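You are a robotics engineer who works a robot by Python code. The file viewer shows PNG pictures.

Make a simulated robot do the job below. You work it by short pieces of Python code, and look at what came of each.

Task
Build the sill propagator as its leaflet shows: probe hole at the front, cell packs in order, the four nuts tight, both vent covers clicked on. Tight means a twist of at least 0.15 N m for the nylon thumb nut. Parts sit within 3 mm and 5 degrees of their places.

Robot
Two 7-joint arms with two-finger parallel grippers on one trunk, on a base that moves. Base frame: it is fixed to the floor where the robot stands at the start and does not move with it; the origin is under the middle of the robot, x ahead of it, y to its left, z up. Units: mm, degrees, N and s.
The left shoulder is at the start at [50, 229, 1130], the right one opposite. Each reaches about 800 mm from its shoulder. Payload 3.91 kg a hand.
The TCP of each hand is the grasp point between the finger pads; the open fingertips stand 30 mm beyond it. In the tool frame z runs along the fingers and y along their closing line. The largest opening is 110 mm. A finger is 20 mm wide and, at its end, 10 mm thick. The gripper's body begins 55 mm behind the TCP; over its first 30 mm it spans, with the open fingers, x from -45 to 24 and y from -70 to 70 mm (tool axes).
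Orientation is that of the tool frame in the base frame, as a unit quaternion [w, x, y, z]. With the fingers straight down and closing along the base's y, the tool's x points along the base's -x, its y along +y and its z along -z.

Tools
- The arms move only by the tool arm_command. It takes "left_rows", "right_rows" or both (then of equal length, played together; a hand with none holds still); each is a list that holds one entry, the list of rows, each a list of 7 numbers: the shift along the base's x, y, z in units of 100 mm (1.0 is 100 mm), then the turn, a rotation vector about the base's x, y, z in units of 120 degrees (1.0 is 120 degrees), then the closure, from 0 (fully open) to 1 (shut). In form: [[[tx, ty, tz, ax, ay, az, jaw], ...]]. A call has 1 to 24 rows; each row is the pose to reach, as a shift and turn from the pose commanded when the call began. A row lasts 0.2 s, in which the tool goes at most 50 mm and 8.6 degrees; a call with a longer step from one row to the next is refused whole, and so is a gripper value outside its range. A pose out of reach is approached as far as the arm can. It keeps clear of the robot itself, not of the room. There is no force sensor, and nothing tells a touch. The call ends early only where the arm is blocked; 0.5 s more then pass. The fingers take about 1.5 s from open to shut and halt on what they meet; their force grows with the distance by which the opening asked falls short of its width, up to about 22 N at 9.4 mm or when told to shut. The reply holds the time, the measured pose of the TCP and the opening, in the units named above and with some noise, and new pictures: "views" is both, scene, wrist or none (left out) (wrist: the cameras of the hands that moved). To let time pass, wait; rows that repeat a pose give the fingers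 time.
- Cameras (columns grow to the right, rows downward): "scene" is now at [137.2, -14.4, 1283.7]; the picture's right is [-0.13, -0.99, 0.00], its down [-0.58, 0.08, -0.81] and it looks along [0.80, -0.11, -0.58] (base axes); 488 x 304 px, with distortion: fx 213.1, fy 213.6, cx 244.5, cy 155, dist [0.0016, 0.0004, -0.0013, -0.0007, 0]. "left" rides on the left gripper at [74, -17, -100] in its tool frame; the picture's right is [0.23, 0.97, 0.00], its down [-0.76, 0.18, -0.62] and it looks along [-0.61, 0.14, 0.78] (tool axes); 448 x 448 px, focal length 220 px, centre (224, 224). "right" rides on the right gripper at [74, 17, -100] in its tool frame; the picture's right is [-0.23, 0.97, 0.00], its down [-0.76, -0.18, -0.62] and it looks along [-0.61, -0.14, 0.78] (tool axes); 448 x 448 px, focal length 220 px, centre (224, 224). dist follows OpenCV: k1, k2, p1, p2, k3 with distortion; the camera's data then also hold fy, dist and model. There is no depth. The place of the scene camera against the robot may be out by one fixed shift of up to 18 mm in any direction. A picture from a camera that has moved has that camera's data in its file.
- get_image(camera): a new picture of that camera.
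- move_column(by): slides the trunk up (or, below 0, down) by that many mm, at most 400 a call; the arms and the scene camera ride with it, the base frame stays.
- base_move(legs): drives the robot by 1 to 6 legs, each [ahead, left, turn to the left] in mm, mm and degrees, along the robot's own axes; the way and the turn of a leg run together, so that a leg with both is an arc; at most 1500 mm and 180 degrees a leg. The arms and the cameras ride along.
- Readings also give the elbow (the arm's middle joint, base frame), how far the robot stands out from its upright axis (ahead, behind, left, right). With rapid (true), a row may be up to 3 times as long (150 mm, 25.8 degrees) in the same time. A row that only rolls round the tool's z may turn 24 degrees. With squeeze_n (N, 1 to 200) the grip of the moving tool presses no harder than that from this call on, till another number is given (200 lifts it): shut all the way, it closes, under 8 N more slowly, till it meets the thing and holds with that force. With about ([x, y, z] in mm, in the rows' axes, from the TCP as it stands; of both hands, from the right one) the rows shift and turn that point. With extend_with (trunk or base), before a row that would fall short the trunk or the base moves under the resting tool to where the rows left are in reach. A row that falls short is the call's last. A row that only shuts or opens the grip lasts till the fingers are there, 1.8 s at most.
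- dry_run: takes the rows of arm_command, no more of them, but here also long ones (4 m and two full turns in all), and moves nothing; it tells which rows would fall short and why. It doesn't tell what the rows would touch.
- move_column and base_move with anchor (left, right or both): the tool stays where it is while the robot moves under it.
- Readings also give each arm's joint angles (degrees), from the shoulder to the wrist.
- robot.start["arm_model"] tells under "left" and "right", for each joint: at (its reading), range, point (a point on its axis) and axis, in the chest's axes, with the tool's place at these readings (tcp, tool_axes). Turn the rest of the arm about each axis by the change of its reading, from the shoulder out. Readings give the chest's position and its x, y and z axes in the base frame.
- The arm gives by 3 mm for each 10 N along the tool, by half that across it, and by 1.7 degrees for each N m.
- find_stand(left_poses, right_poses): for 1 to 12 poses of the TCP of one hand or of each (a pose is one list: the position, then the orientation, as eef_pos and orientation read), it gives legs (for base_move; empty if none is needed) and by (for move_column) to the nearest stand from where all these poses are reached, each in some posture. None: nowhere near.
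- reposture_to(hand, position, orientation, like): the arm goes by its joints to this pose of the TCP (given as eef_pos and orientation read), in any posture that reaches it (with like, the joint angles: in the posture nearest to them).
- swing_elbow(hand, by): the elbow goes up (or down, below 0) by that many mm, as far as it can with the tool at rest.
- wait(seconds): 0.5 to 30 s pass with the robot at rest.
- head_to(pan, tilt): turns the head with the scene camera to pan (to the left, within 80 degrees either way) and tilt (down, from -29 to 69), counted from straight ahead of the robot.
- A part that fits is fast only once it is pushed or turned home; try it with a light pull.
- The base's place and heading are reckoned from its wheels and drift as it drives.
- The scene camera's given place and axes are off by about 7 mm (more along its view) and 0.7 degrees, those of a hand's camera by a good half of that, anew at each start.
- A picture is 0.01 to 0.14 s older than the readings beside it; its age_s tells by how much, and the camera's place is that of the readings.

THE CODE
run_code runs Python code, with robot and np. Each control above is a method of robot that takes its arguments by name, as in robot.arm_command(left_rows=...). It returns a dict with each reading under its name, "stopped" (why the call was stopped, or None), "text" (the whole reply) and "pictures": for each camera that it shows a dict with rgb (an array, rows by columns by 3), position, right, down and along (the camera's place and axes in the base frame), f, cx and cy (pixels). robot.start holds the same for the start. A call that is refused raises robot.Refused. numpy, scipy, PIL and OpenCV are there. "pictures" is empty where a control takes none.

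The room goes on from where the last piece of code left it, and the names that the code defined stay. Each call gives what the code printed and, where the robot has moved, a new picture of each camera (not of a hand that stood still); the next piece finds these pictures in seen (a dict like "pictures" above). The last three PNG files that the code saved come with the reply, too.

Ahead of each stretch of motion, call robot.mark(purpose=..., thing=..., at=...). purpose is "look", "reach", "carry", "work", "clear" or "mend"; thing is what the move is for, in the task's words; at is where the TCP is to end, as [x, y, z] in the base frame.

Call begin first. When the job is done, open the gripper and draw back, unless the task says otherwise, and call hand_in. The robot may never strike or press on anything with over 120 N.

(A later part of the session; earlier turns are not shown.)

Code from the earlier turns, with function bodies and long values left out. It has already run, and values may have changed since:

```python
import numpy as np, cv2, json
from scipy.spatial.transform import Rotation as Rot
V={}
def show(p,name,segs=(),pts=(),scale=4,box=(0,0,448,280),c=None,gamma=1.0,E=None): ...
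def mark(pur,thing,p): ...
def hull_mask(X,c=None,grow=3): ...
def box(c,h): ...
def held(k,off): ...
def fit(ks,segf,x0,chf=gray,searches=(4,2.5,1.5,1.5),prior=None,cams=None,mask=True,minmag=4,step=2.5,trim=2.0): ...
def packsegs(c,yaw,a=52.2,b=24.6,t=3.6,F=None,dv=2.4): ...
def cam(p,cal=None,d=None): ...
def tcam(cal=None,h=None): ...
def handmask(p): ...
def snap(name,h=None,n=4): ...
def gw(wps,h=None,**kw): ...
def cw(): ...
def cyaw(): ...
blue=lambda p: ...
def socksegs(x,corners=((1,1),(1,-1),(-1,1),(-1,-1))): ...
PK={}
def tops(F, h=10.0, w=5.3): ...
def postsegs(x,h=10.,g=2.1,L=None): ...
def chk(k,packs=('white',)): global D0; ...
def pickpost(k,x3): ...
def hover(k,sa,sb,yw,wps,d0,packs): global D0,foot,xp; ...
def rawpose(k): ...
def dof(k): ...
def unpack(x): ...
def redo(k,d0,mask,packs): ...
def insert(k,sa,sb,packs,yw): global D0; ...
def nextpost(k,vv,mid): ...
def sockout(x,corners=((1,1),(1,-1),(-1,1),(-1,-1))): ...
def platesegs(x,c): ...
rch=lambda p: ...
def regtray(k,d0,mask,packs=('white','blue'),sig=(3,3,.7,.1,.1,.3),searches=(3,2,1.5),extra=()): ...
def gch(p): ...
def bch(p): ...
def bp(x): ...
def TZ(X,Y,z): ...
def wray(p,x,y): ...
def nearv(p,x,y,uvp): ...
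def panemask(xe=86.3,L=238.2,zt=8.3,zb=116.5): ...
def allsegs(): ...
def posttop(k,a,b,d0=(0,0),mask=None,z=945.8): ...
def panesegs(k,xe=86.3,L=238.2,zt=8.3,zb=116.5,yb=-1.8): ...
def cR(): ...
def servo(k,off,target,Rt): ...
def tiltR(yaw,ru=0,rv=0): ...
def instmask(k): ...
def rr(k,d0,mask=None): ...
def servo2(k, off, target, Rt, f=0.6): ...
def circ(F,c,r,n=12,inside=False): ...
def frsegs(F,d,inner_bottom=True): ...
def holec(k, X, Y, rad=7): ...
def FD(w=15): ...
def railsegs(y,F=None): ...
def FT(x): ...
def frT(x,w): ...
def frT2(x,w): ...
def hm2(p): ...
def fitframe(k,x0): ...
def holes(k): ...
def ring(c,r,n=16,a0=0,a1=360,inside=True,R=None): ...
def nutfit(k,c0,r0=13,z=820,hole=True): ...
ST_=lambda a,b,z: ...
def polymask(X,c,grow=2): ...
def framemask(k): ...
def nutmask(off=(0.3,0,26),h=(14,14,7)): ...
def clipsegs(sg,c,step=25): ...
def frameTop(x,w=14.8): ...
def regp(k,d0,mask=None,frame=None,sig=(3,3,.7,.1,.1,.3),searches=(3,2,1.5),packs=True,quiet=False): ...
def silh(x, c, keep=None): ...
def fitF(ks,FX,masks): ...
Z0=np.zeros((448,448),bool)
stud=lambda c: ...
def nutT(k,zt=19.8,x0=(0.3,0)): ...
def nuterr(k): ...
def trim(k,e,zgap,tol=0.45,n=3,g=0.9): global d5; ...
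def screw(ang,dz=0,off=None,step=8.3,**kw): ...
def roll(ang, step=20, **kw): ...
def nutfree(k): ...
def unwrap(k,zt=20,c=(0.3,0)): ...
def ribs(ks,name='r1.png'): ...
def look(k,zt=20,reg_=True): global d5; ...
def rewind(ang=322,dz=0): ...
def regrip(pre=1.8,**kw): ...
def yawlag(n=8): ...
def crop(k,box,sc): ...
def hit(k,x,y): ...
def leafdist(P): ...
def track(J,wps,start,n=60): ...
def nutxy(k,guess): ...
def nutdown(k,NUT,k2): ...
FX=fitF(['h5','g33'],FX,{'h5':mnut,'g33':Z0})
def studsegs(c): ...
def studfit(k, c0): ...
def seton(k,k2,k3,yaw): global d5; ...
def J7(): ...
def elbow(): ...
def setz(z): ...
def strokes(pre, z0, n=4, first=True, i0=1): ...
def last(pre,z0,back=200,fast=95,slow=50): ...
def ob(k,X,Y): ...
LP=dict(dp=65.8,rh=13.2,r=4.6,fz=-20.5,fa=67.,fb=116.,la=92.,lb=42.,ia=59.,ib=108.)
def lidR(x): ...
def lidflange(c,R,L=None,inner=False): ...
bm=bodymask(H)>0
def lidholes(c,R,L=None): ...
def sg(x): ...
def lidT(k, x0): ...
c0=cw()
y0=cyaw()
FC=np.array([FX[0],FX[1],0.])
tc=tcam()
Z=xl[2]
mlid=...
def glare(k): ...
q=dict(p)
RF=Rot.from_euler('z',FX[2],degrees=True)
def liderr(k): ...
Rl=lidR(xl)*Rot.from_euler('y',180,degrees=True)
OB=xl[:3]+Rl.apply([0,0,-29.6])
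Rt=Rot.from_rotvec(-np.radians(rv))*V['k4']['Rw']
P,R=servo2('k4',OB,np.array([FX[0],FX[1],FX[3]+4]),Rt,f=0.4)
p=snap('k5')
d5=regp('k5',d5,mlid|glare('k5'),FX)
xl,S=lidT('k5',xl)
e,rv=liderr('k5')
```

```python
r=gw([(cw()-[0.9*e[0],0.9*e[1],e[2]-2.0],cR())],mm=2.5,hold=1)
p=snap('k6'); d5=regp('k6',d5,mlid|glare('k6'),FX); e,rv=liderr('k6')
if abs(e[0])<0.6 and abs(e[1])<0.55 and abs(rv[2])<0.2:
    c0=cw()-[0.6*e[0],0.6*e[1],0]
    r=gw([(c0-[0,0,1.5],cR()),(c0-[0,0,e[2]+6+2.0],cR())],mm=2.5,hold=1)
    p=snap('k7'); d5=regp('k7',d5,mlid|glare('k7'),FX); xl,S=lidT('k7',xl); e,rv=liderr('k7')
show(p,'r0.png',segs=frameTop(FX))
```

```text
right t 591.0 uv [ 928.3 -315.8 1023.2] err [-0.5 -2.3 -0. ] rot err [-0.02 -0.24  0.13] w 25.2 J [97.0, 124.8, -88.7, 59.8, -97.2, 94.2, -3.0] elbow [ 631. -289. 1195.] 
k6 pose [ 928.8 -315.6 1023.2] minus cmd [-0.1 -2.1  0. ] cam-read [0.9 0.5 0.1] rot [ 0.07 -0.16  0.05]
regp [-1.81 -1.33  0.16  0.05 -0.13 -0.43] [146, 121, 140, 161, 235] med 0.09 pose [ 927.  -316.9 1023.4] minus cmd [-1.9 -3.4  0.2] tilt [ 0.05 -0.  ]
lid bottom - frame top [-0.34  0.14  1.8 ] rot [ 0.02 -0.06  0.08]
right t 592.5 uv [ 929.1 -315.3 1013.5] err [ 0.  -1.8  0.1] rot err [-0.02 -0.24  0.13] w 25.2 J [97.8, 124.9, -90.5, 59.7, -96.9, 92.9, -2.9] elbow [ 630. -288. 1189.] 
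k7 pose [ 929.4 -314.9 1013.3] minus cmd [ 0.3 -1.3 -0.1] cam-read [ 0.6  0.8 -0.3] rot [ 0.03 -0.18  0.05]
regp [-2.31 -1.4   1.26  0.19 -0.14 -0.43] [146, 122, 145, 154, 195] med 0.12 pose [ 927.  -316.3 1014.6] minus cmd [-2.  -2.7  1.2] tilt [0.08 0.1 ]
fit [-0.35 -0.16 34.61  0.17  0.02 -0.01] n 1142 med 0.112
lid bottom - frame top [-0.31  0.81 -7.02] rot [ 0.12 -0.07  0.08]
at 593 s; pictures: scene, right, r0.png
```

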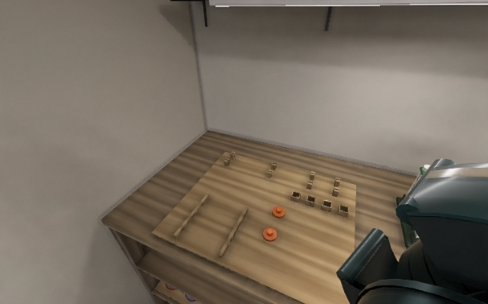

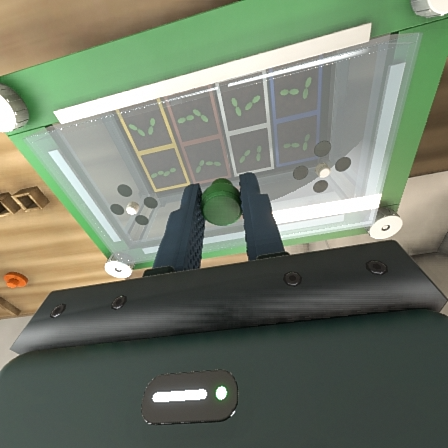

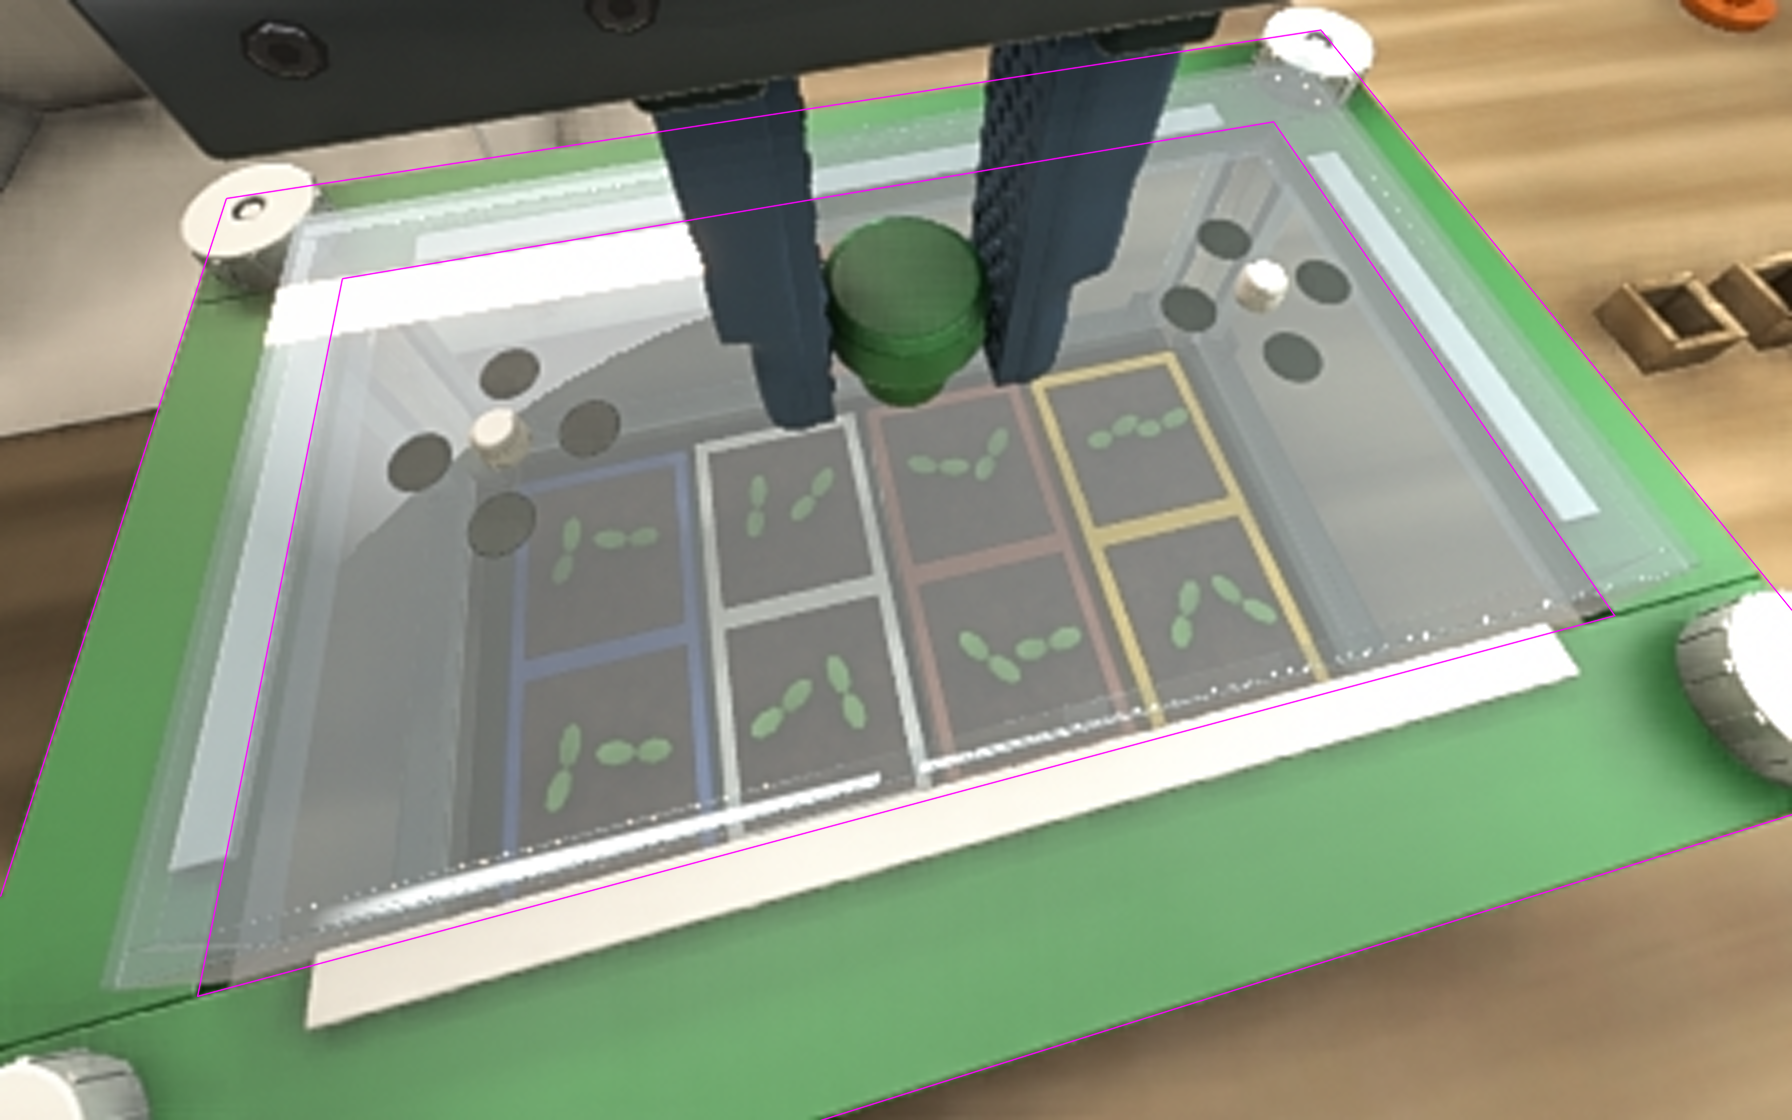

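```python
r=gw([(cw()-[0,0.3,2.5],cR())],mm=1.5,hold=1)
p=snap('k8'); d5=regp('k8',d5,mlid|glare('k8'),FX); xl,S=lidT('k8',xl); e,rv=liderr('k8')
show(p,'r0.png',segs=frameTop(FX))
```

```text
right t 593.6 uv [ 928.9 -315.6 1013.5] err [-0.1 -1.7  2.6] rot err [-0.03 -0.36  0.13] w 25.2 J [97.8, 124.8, -90.6, 59.5, -96.8, 92.8, -3.1] elbow [ 630. -288. 1189.] 
k8 pose [ 929.2 -315.2 1013.3] minus cmd [ 0.1 -1.3  2.4] cam-read [ 0.6  0.8 -0.3] rot [ 0.03 -0.23  0.06]
regp [-2.31 -1.32  1.23  0.17 -0.14 -0.43] [145, 124, 144, 154, 194] med 0.12 pose [ 926.9 -316.5 1014.6] minus cmd [-2.2 -2.6  3.6] tilt [0.13 0.08]
fit [-0.36 -0.16 34.62  0.18  0.04 -0.09] n 1140 med 0.1
lid bottom - frame top [-0.48  0.63 -7.04] rot [ 0.12 -0.04  0.09]
at 594 s; pictures: scene, r0.png
```

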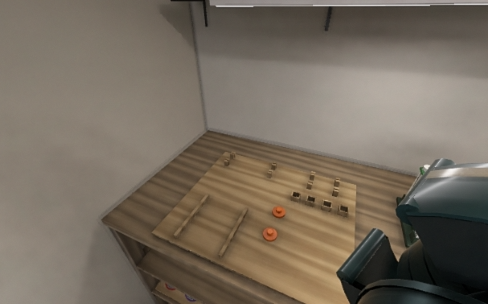

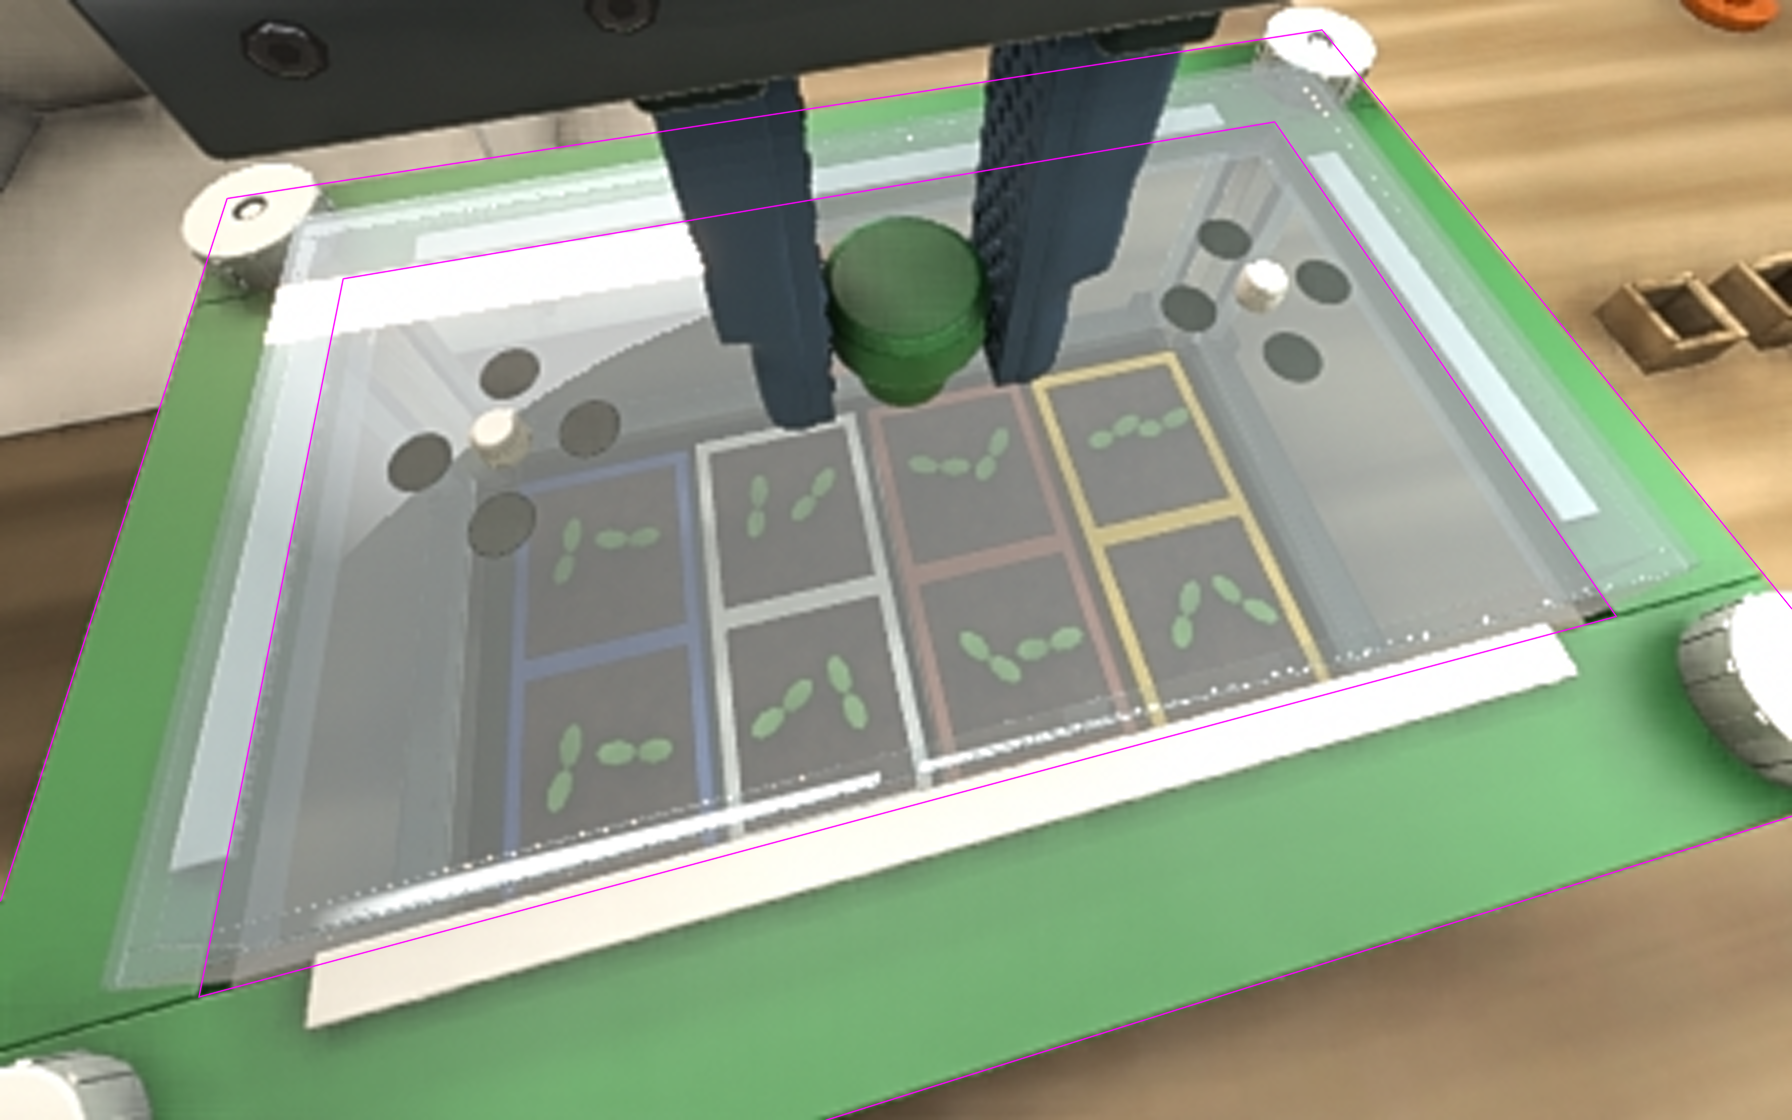

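```python
def arc(c,r,cp,far=True,n=8,span=90):
    a0=np.degrees(np.arctan2(c[1]-cp[1],c[0]-cp[0]))+(0 if far else 180); return ring(c,r,n,a0-span,a0+span)
def orch(p): 
    x=p['rgb'].astype(float); return x[...,0]-x[...,1]
def coverseg(c,cp,C):
    # silhouette of the disc: far arc of its top, near arc of its bottom
    c=np.array(c,float); return arc(c+[0,0,C['hd']],C['R'],cp,True,span=80)+arc(c+[0,0,0.3],C['R'],cp,False,span=80)
CP=dict(R=23.,hd=6.,r=9.,hk=19.)
for ks_,g in((['j1'],(705.6,194)),(['j2'],(705.6,194)),(['k1'],(794.8,194))):
    k=ks_[0]; cp=cam(V[k])['position']
    x,E=fit(ks_,lambda x:coverseg([x[0],x[1],808],cp,dict(CP,R=x[2],hd=x[3])),[g[0],g[1],23,6],chf=orch,searches=(7,4,2.5,1.5),trim=.3,step=1.5,mask=bm)
    if k=='j2': x2=x
    if k=='j1': x1=x
    if k=='k1': x3=x
def covermodel(c,C): 
    c=np.array(c,float); return ring(c,C['R'],24)+ring(c+[0,0,C['hd']],C['R'],24)+ring(c+[0,0,C['hd']],C['r'],16)+ring(c+[0,0,C['hk']],C['r'],16)
show(V['j2'],'r0.png',segs=covermodel([x2[0],x2[1],808],dict(CP,R=x2[2],hd=x2[3])),scale=9,box=(330,30,448,145))
show(V['j1'],'r1.png',segs=covermodel([x1[0],x1[1],808],dict(CP,R=x1[2],hd=x1[3])),scale=11,box=(295,30,385,120))
show(V['k1'],'r2.png',segs=covermodel([x3[0],x3[1],808],dict(CP,R=x3[2],hd=x3[3])),scale=14,box=(350,150,420,210))
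```

```text
fit [706.48 192.08  21.52   1.76] n 120 med 0.14
fit [707.15 191.67  21.76   0.4 ] n 186 med 0.183
fit [790.05 189.57  21.74   0.2 ] n 75 med 0.159
at 594 s; pictures: r0.png, r1.png, r2.png
```

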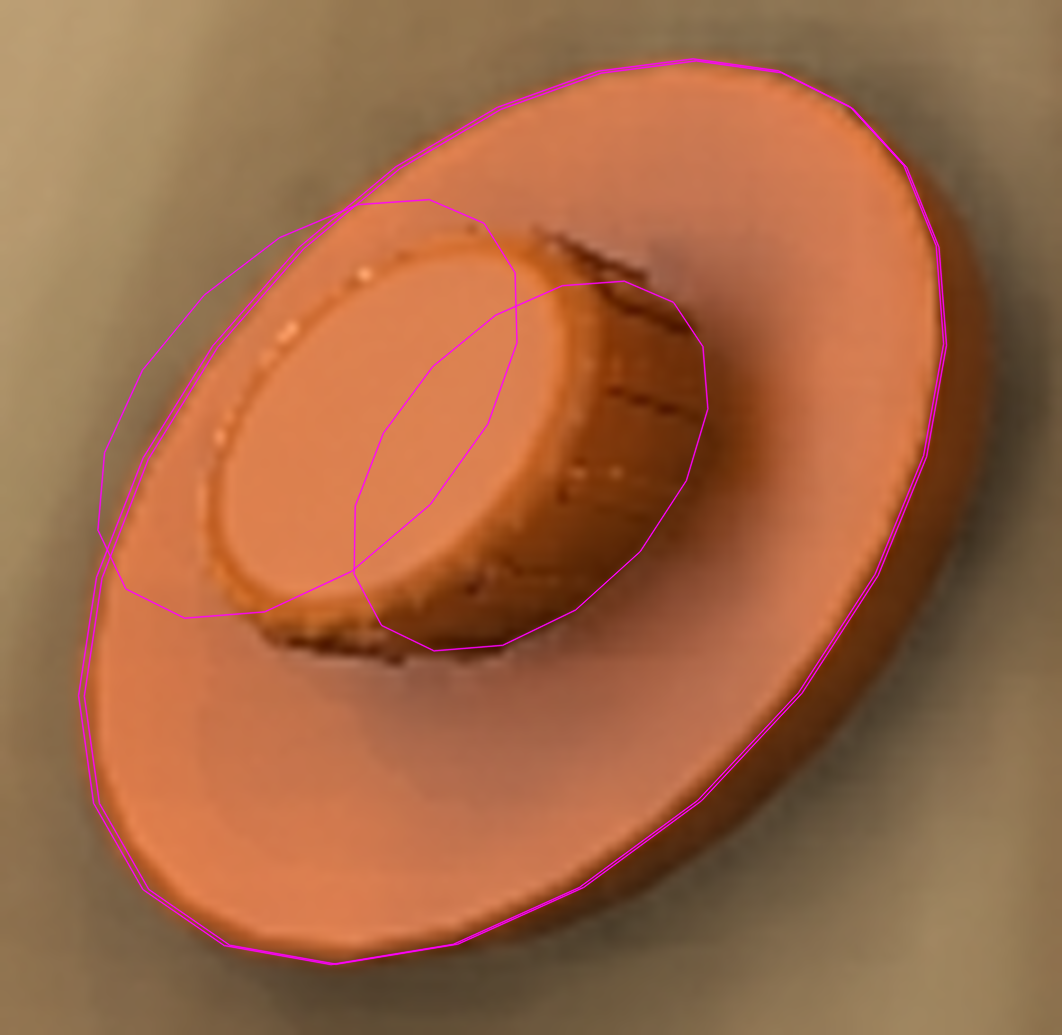

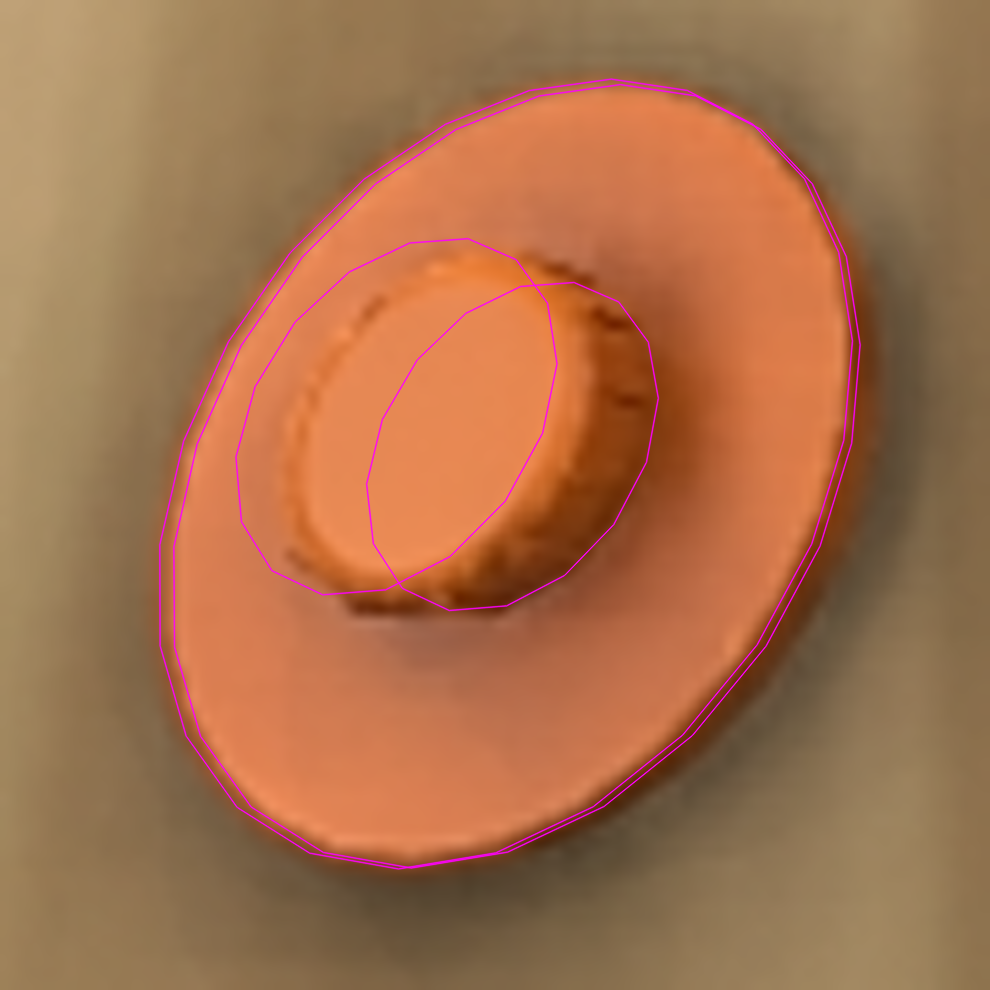

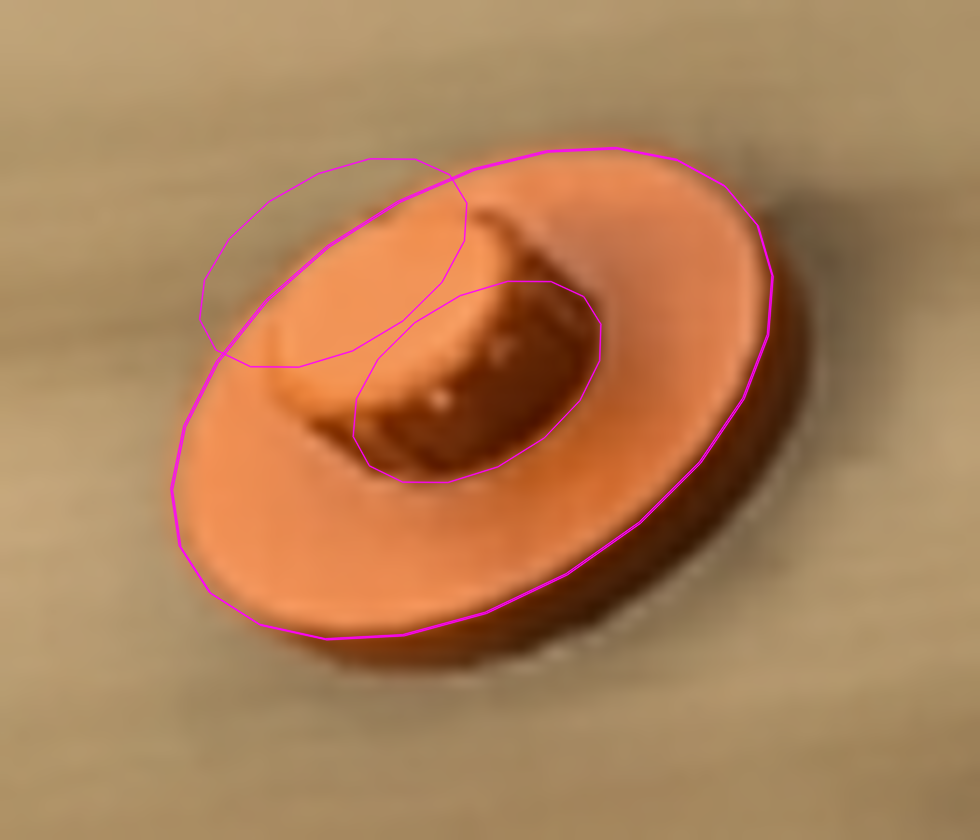

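```python
def rch_(p): return p['rgb'][...,0].astype(float)
def orch(p):
    x=p['rgb'].astype(float); return 1.6*x[...,0]-1.6*x[...,1]+0.25*x[...,0]
CP=dict(R=21.,hd=5.5,r=8.6,hk=17.5)
def coverxy(k,g,z=808,searches=(7,4,2.5,1.5),mask=None):
    x,E=fit([k],lambda x:ring([x[0],x[1],z+CP['hd']],x[2],20),[g[0],g[1],21],chf=orch,searches=searches,trim=.3,step=1.5,mask=True if mask is None else mask)
    return x
C1=coverxy('j1',(705,193),mask=bm); C2=coverxy('k1',(793,193),mask=bm)
c0=cw(); y0=cyaw()
mark('clear','lid',c0+[0,0,45])
r=gw([(c0+[0,0,2.5],cR(),0.6)],ease=False,hold=1,quiet=True)
p=snap('k9'); d5=regp('k9',d5,mlid|glare('k9'),FX); xl,S=lidT('k9',xl); e,rv=liderr('k9')
mark('reach','vent cover',[C2[0],C2[1],845])
r=gw([(c0+[0,0,42],y0),(c0+[-10,50,50],y0),(np.array([880,-110,1045.]),180),(np.array([C2[0]+8,C2[1]-30,925]),180),(np.array([C2[0],C2[1],900]),180)])
p=snap('l1'); x=coverxy('l1',C2); C2=x
show(p,'r0.png',segs=covermodel([x[0],x[1],808],CP),scale=10,box=(170,110,280,220))
```

```text
fit [704.94 192.86  21.02] n 142 med 0.162
fit [793.54 193.19  20.99] n 81 med 0.089
k9 pose [ 929.3 -316.6 1012.4] minus cmd [ 0.3 -2.8 -1. ] cam-read [0.8 0.3 1.6] rot [-0.04  0.16  0.01]
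regp [-2.08 -0.97  1.32  0.14 -0.09 -0.38] [137, 125, 133, 155, 203] med 0.13 pose [ 927.2 -317.6 1013.7] minus cmd [-1.8 -3.7  0.3] tilt [-0.31 -0.01]
fit [-0.5  -1.08 33.7   0.16  0.25  0.4 ] n 1111 med 0.099
lid bottom - frame top [-0.48  0.44 -6.99] rot [ 0.24 -0.09  0.09]
right t 598.1 uv [793.  190.8 899.3] err [-0.6 -2.4 -0.7] rot err [ 0.01  0.23 -0.26] w 44.1 J [86.0, 78.3, -108.5, 101.8, -95.3, 68.3, 88.6] elbow [ 766.  -89. 1200.] 
l1 pose [793.2 190.5 898.9] minus cmd [-0.3 -2.7 -1.1] cam-read [ 0.5 -0.6 -0.9] rot [ 0.06  0.24 -0.22]
fit [794.99 193.69  21.02] n 104 med 0.108
at 598 s; pictures: scene, right, r0.png
```

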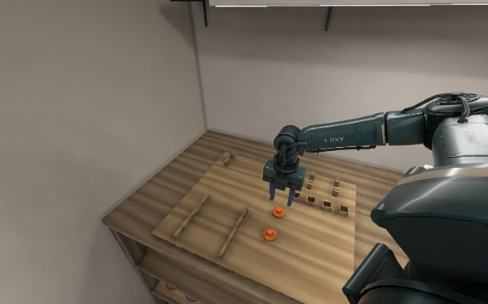

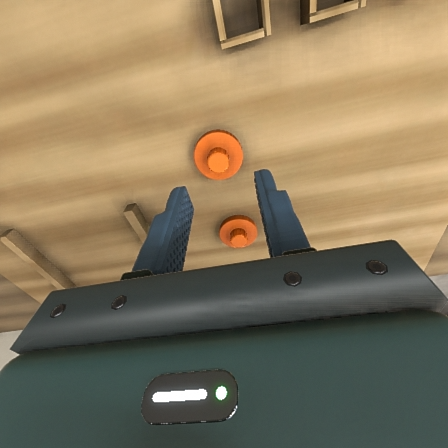

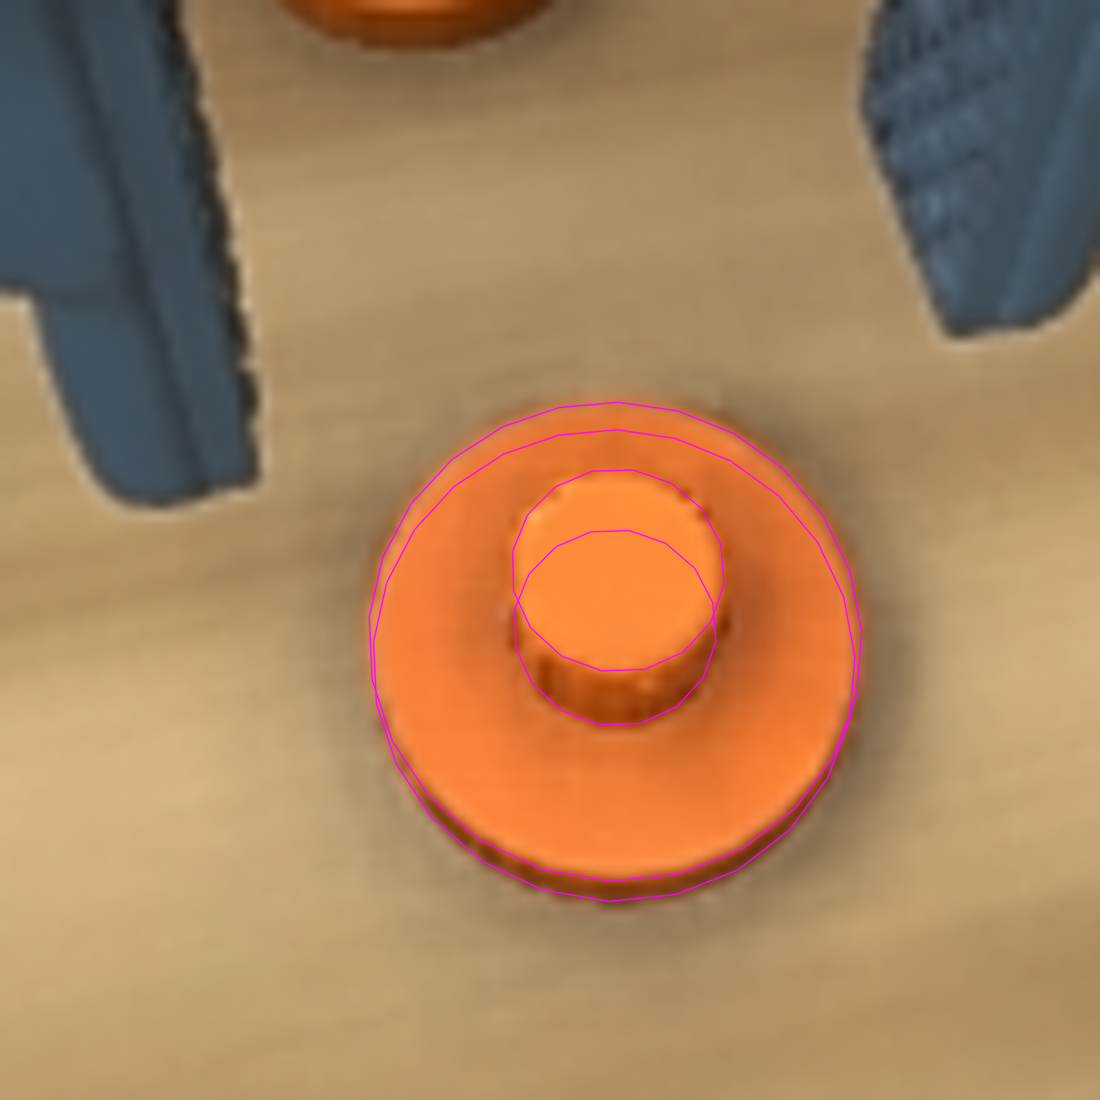

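```python
def coverT(k,x0,searches=(4,2.5,1.5,1.5),free=True):
    # the disc's top face in the tool's frame, of known radius: x, y, z (and tilt)
    def sg(x):
        R=Rot.from_rotvec([x[3],x[4],0],degrees=True); return ring(x[:3],CP['R'],24,R=R)
    x,E=fit([k],sg,list(x0[:3])+[0,0],chf=orch,searches=searches,trim=.3,step=1.2,cams={k:tcam()},prior=[50,50,50,.05,.05] if not free else [50,50,50,1,1])
    return x
def coverTm(x):
    R=Rot.from_rotvec([x[3],x[4],0],degrees=True); c=np.array(x[:3])
    return ring(c,CP['R'],24,R=R)+ring(c+R.apply([0,0,CP['hd']]),CP['R'],24,R=R)+ring(c,CP['r'],16,R=R)+ring(c-R.apply([0,0,CP['hk']-CP['hd']]),CP['r'],16,R=R)
def coverdown(k,C,k2):
    p=V[k]; e=p['P']-p['cw']; tgt=np.array([C[0]-0.8*e[0],C[1]-0.8*e[1],846.3])
    r=gw([(tgt+[0,0,20],cR(),0.68),(tgt,cR(),0.68)],mm=18)
    p=snap(k2); t=p['Rw'].inv().apply(np.array([C[0],C[1],813.5])-p['P']); print(t)
    x=coverT(k2,t,free=False); show(p,'r0.png',segs=coverTm(x),c=tcam(),scale=10,box=(165,135,280,240)); return x
xc=coverdown('l1',C2,'l2')
```

```text
right t 599.5 uv [795.5 194.9 847. ] err [ 0.2 -1.   0.7] rot err [ 0.01  0.23 -0.26] w 34.9 J [79.4, 73.8, -110.2, 96.0, -96.5, 60.2, 88.6] elbow [ 771.  -64. 1189.] 
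l2 pose [795.2 193.8 846.8] minus cmd [-0.  -2.   0.5] cam-read [-0.6 -2.1 -0.5] rot [ 0.07  0.22 -0.31]
[-0.09916445  0.14880991 33.25255767]
fit [-0.61 -0.22 33.48 -0.   -0.  ] n 90 med 0.072
at 600 s; pictures: scene, right, r0.png
```

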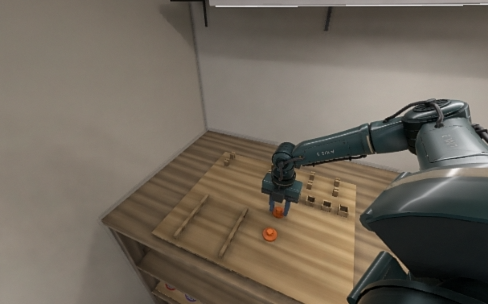

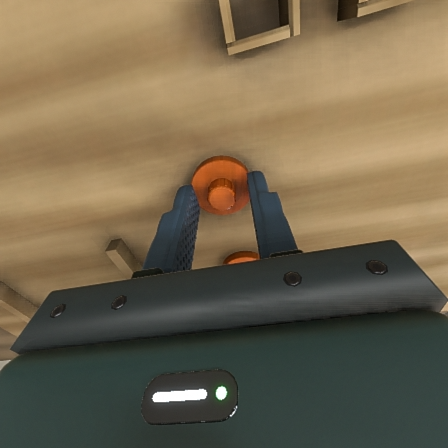

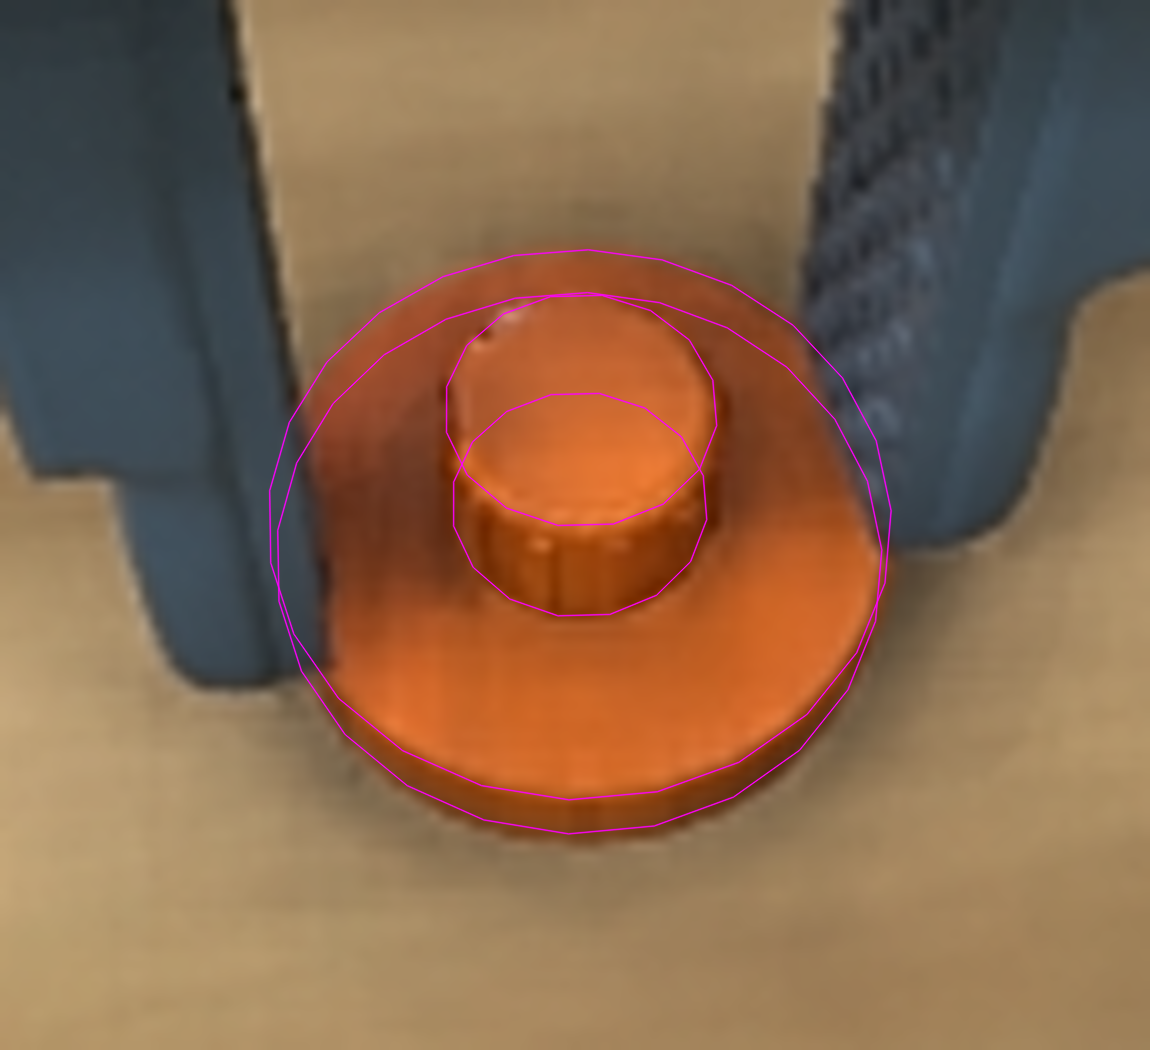

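```python
P=cw()+cR().apply([xc[0]*0.8,xc[1],0])-[0,0,1.0]
r=gw([(P,cR(),1.0)],ease=False,hold=3)
p=snap('l3'); xc=coverT('l3',[0,0,32.5],free=False); ZC=p['P'][2]-808; print('bottom under TCP',ZC)
show(p,'r0.png',segs=coverTm(xc),c=tcam(),scale=10,box=(165,135,280,240))
```

```text
right t 600.4 uv [794.2 194.2 847. ] err [-0.6 -1.9  1.7] rot err [ 0.01  0.23 -0.37] w 16.8 J [79.4, 73.6, -110.2, 96.0, -96.7, 60.2, 88.8] elbow [ 772.  -63. 1189.] 
l3 pose [793.9 194.1 846.1] minus cmd [-0.9 -1.9  0.8] cam-read [-0.6 -0.1 -1.9] rot [-0.01  0.08 -0.32]
fit [-0.32 -0.12 33.55 -0.   -0.  ] n 60 med 0.086
bottom under TCP 38.05054808269415
at 600 s; pictures: scene, right, r0.png
```

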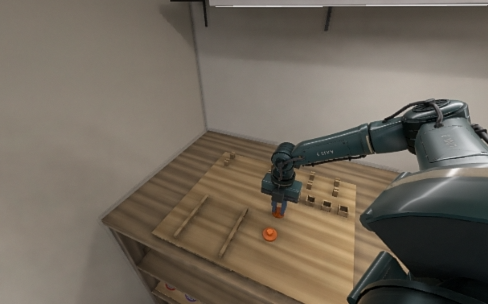

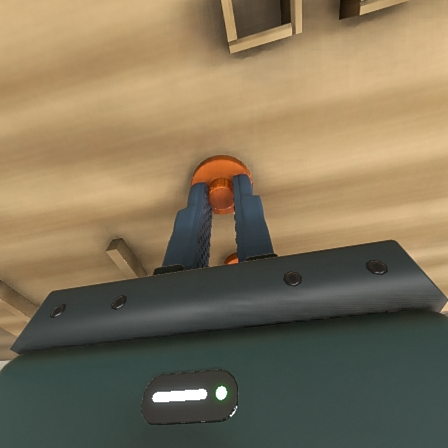

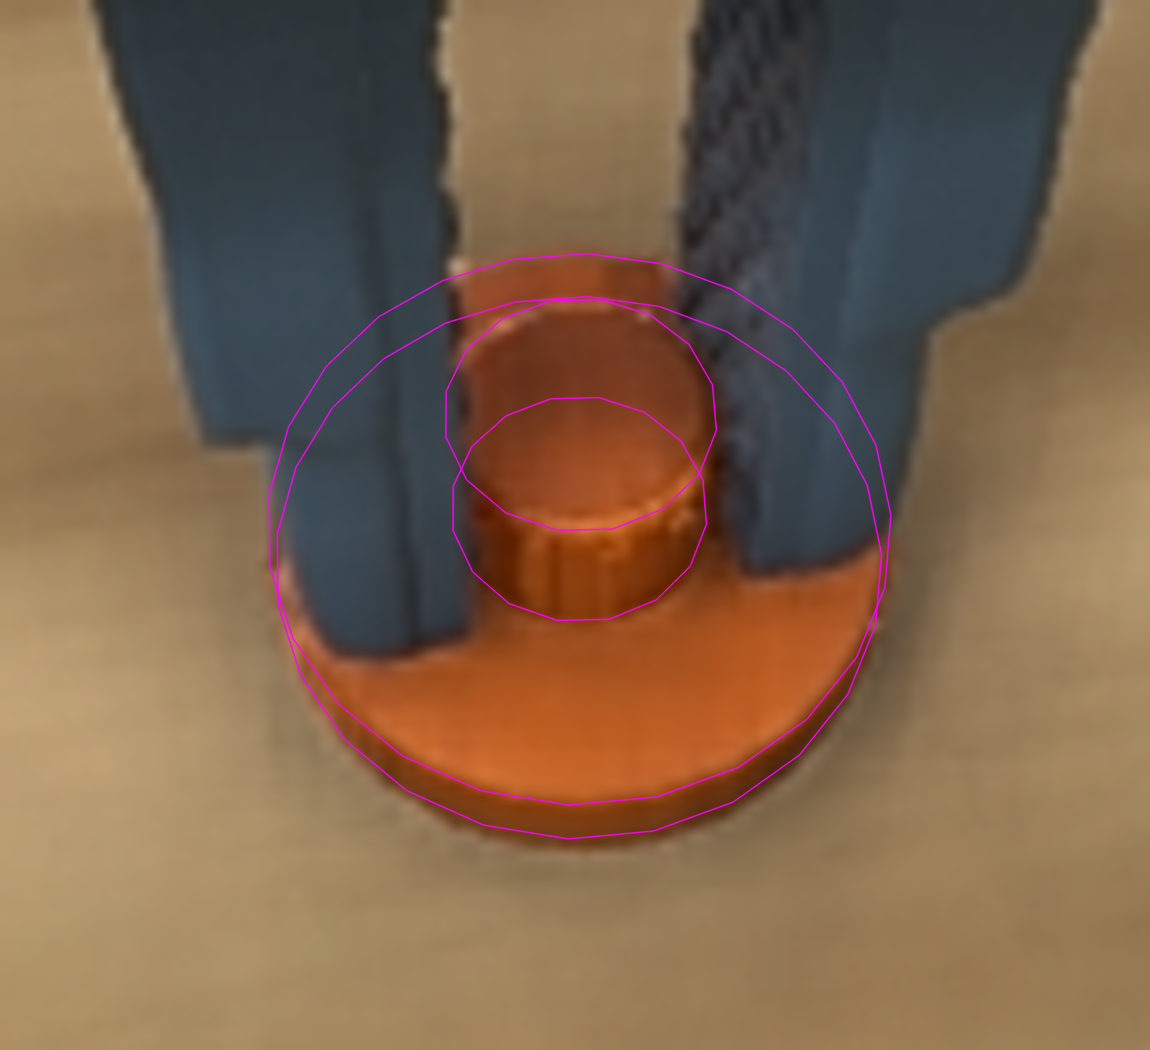

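```python
def ratio(p):
    x=cv2.GaussianBlur(p['rgb'].astype(np.float32),(0,0),0.5).astype(float); return 300*(x[...,0]-x[...,1])/(x[...,0]+x[...,1]+10)
for k,g in (('j1',C1),('j2',C1),('k1',C2),('k2',C2),('k3',C2),('l1',C2),('l2',C2)):
    cp=cam(V[k])['position']; mk_=bm if k[0]!='l' else True
    # top face outline at a trial height, then the near bottom arc gives the thickness
    out=[]
    for hd in (5.5,7.0):
        import io,contextlib
        with contextlib.redirect_stdout(io.StringIO()):
            x,E=fit([k],lambda x:ring([x[0],x[1],808+hd],x[2],24),[g[0],g[1],21],chf=orch,searches=(7,4,2.5,1.5),trim=.3,step=1.2,mask=mk_)
            y,E=fit([k],lambda y:arc([x[0],x[1],y[0]],x[2],cp,False,span=45),[808.],chf=ratio,searches=(2,1.5,1.5),trim=.3,step=1,mask=mk_,minmag=3)
        out.append((hd,x.round(2),y.round(2),len(E[k])))
    print(k,out)
```

```text
j1 [(5.5, array([704.93, 192.85,  21.02]), array([807.2]), 56), (7.0, array([704.34, 193.15,  20.85]), array([808.75]), 56)]
j2 [(5.5, array([704.2 , 193.19,  20.83]), array([806.17]), 78), (7.0, array([703.33, 193.64,  20.58]), array([807.76]), 78)]
k1 [(5.5, array([793.54, 193.19,  21.01]), array([806.84]), 32), (7.0, array([794.55, 194.25,  20.86]), array([808.38]), 32)]
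k2 [(5.5, array([793.63, 193.29,  20.95]), array([806.43]), 43), (7.0, array([795.02, 194.78,  20.74]), array([808.]), 42)]
k3 [(5.5, array([793.77, 193.71,  20.9 ]), array([806.39]), 41), (7.0, array([795.17, 195.19,  20.7 ]), array([807.96]), 41)]
l1 [(5.5, array([794.97, 193.68,  21.03]), array([807.87]), 40), (7.0, array([795.55, 193.51,  20.85]), array([809.42]), 40)]
l2 [(5.5, array([794.59, 194.02,  21.  ]), array([806.71]), 48), (7.0, array([795.43, 193.81,  20.76]), array([808.29]), 48)]
at 600 s; pictures: none, as the robot has not moved
```

```python
CP.update(R=20.75,hd=7.0,hk=19.)
xc=coverT('l3',[0.5,0,32],free=False)
LWF=np.array([FX[0]-0.48,FX[1]+0.5,FX[3]-7+29.6,FX[2]+0.09])
PEG={s:LWF[:3]+lidR(LWF).apply([0,s*LP['dp'],0]) for s in(1,-1)}
mcov=hull_mask(np.array([[22*np.cos(a),22*np.sin(a),z] for a in np.linspace(0,6.28,24) for z in(31,39.5)]),tcam(),grow=2)
def lidT2(k,mask=None,searches=(5,3,2,1.5,1.5)):
    p=V[k]; t=p['Rw'].inv().apply(LWF[:3]-p['P']-d5); Rl=p['Rw'].inv()*lidR(LWF); Rl=Rl*Rot.from_euler('y',180,degrees=True).inv()
    yw=np.degrees(Rl.as_rotvec()[2]); yw=(yw+90)%180-90
    def sg(x):
        R=lidR(x)*Rot.from_euler('y',180,degrees=True); S=lidholes(x[:3],R)+lidflange(x[:3],R,inner=True); return S
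    m=handmask(p)|(mcov if mask is None else mask)
    x,E=fit([k],sg,[t[0],t[1],t[2],yw,0,0],chf=lambda p:p['rgb'][...,2].astype(float),searches=searches,trim=.3,step=1.2,cams={k:tcam()},mask=m)
    return x,sg(x)
def pegerr(k,x,xc):
    R=lidR(x)*Rot.from_euler('y',180,degrees=True); pg=min((x[:3]+R.apply([0,s*LP['dp'],0]) for s in(1,-1)),key=lambda q:np.hypot(q[0],q[1]))
    b=np.array(xc[:3])+[0,0,CP['hd']]; n=R.apply([0,0,1]); h=(b-pg)@n; lat=(b-pg)-h*n
    ew=V[k]['Rw'].apply(lat); tl=V[k]['Rw'].apply([x[4],x[5],0])
    print('cover underside - peg foot: lateral',ew[:2].round(2),'height',h.round(2),'lid tilt against the tool',tl.round(2)); return np.array([ew[0],ew[1],h]),tl
c0=cw(); T=PEG[-1]
mark('carry','vent cover',T+[0,0,39])
r=gw([(c0+[0,0,45],180),(np.array([850,10,1040.]),180.3),(np.array([895,-170,1070.]),180.8),(T+[-3,30,90],180.8),(T+[1.8,3.3,75],180.8)],mm=40)
p=snap('l4'); xc2=coverT('l4',xc,free=False); xl,S=lidT2('l4'); e,tl=pegerr('l4',xl,xc)
show(p,'r0.png',segs=S+coverTm(xc),c=tcam())
```

```text
fit [ 0.53  0.09 32.02 -0.   -0.  ] n 60 med 0.092
right t 604.7 uv [ 929.8 -379.2 1054.8] err [ 0.5 -0.7 -0.2] rot err [-0.11  0.01  0.09] w 16.8 J [85.4, 120.8, -83.1, 40.3, -90.8, 93.7, -17.3] elbow [ 649. -274. 1226.] 
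l4 pose [ 929.5 -379.2 1054.9] minus cmd [ 0.2 -0.6 -0.1] cam-read [-0.6  0.2  0.1] rot [-0.09 -0.03 -0.05]
fit [ 6.28  1.66 23.82  0.   -0.  ] n 65 med 0.246
fit [  0.05 -64.38  76.04  -0.39   0.14  -0.03] n 1002 med 0.086
cover underside - peg foot: lateral [-0.    1.11] height 37.18 lid tilt against the tool [0.14 0.03 0.  ]
at 605 s; pictures: scene, right, r0.png
```

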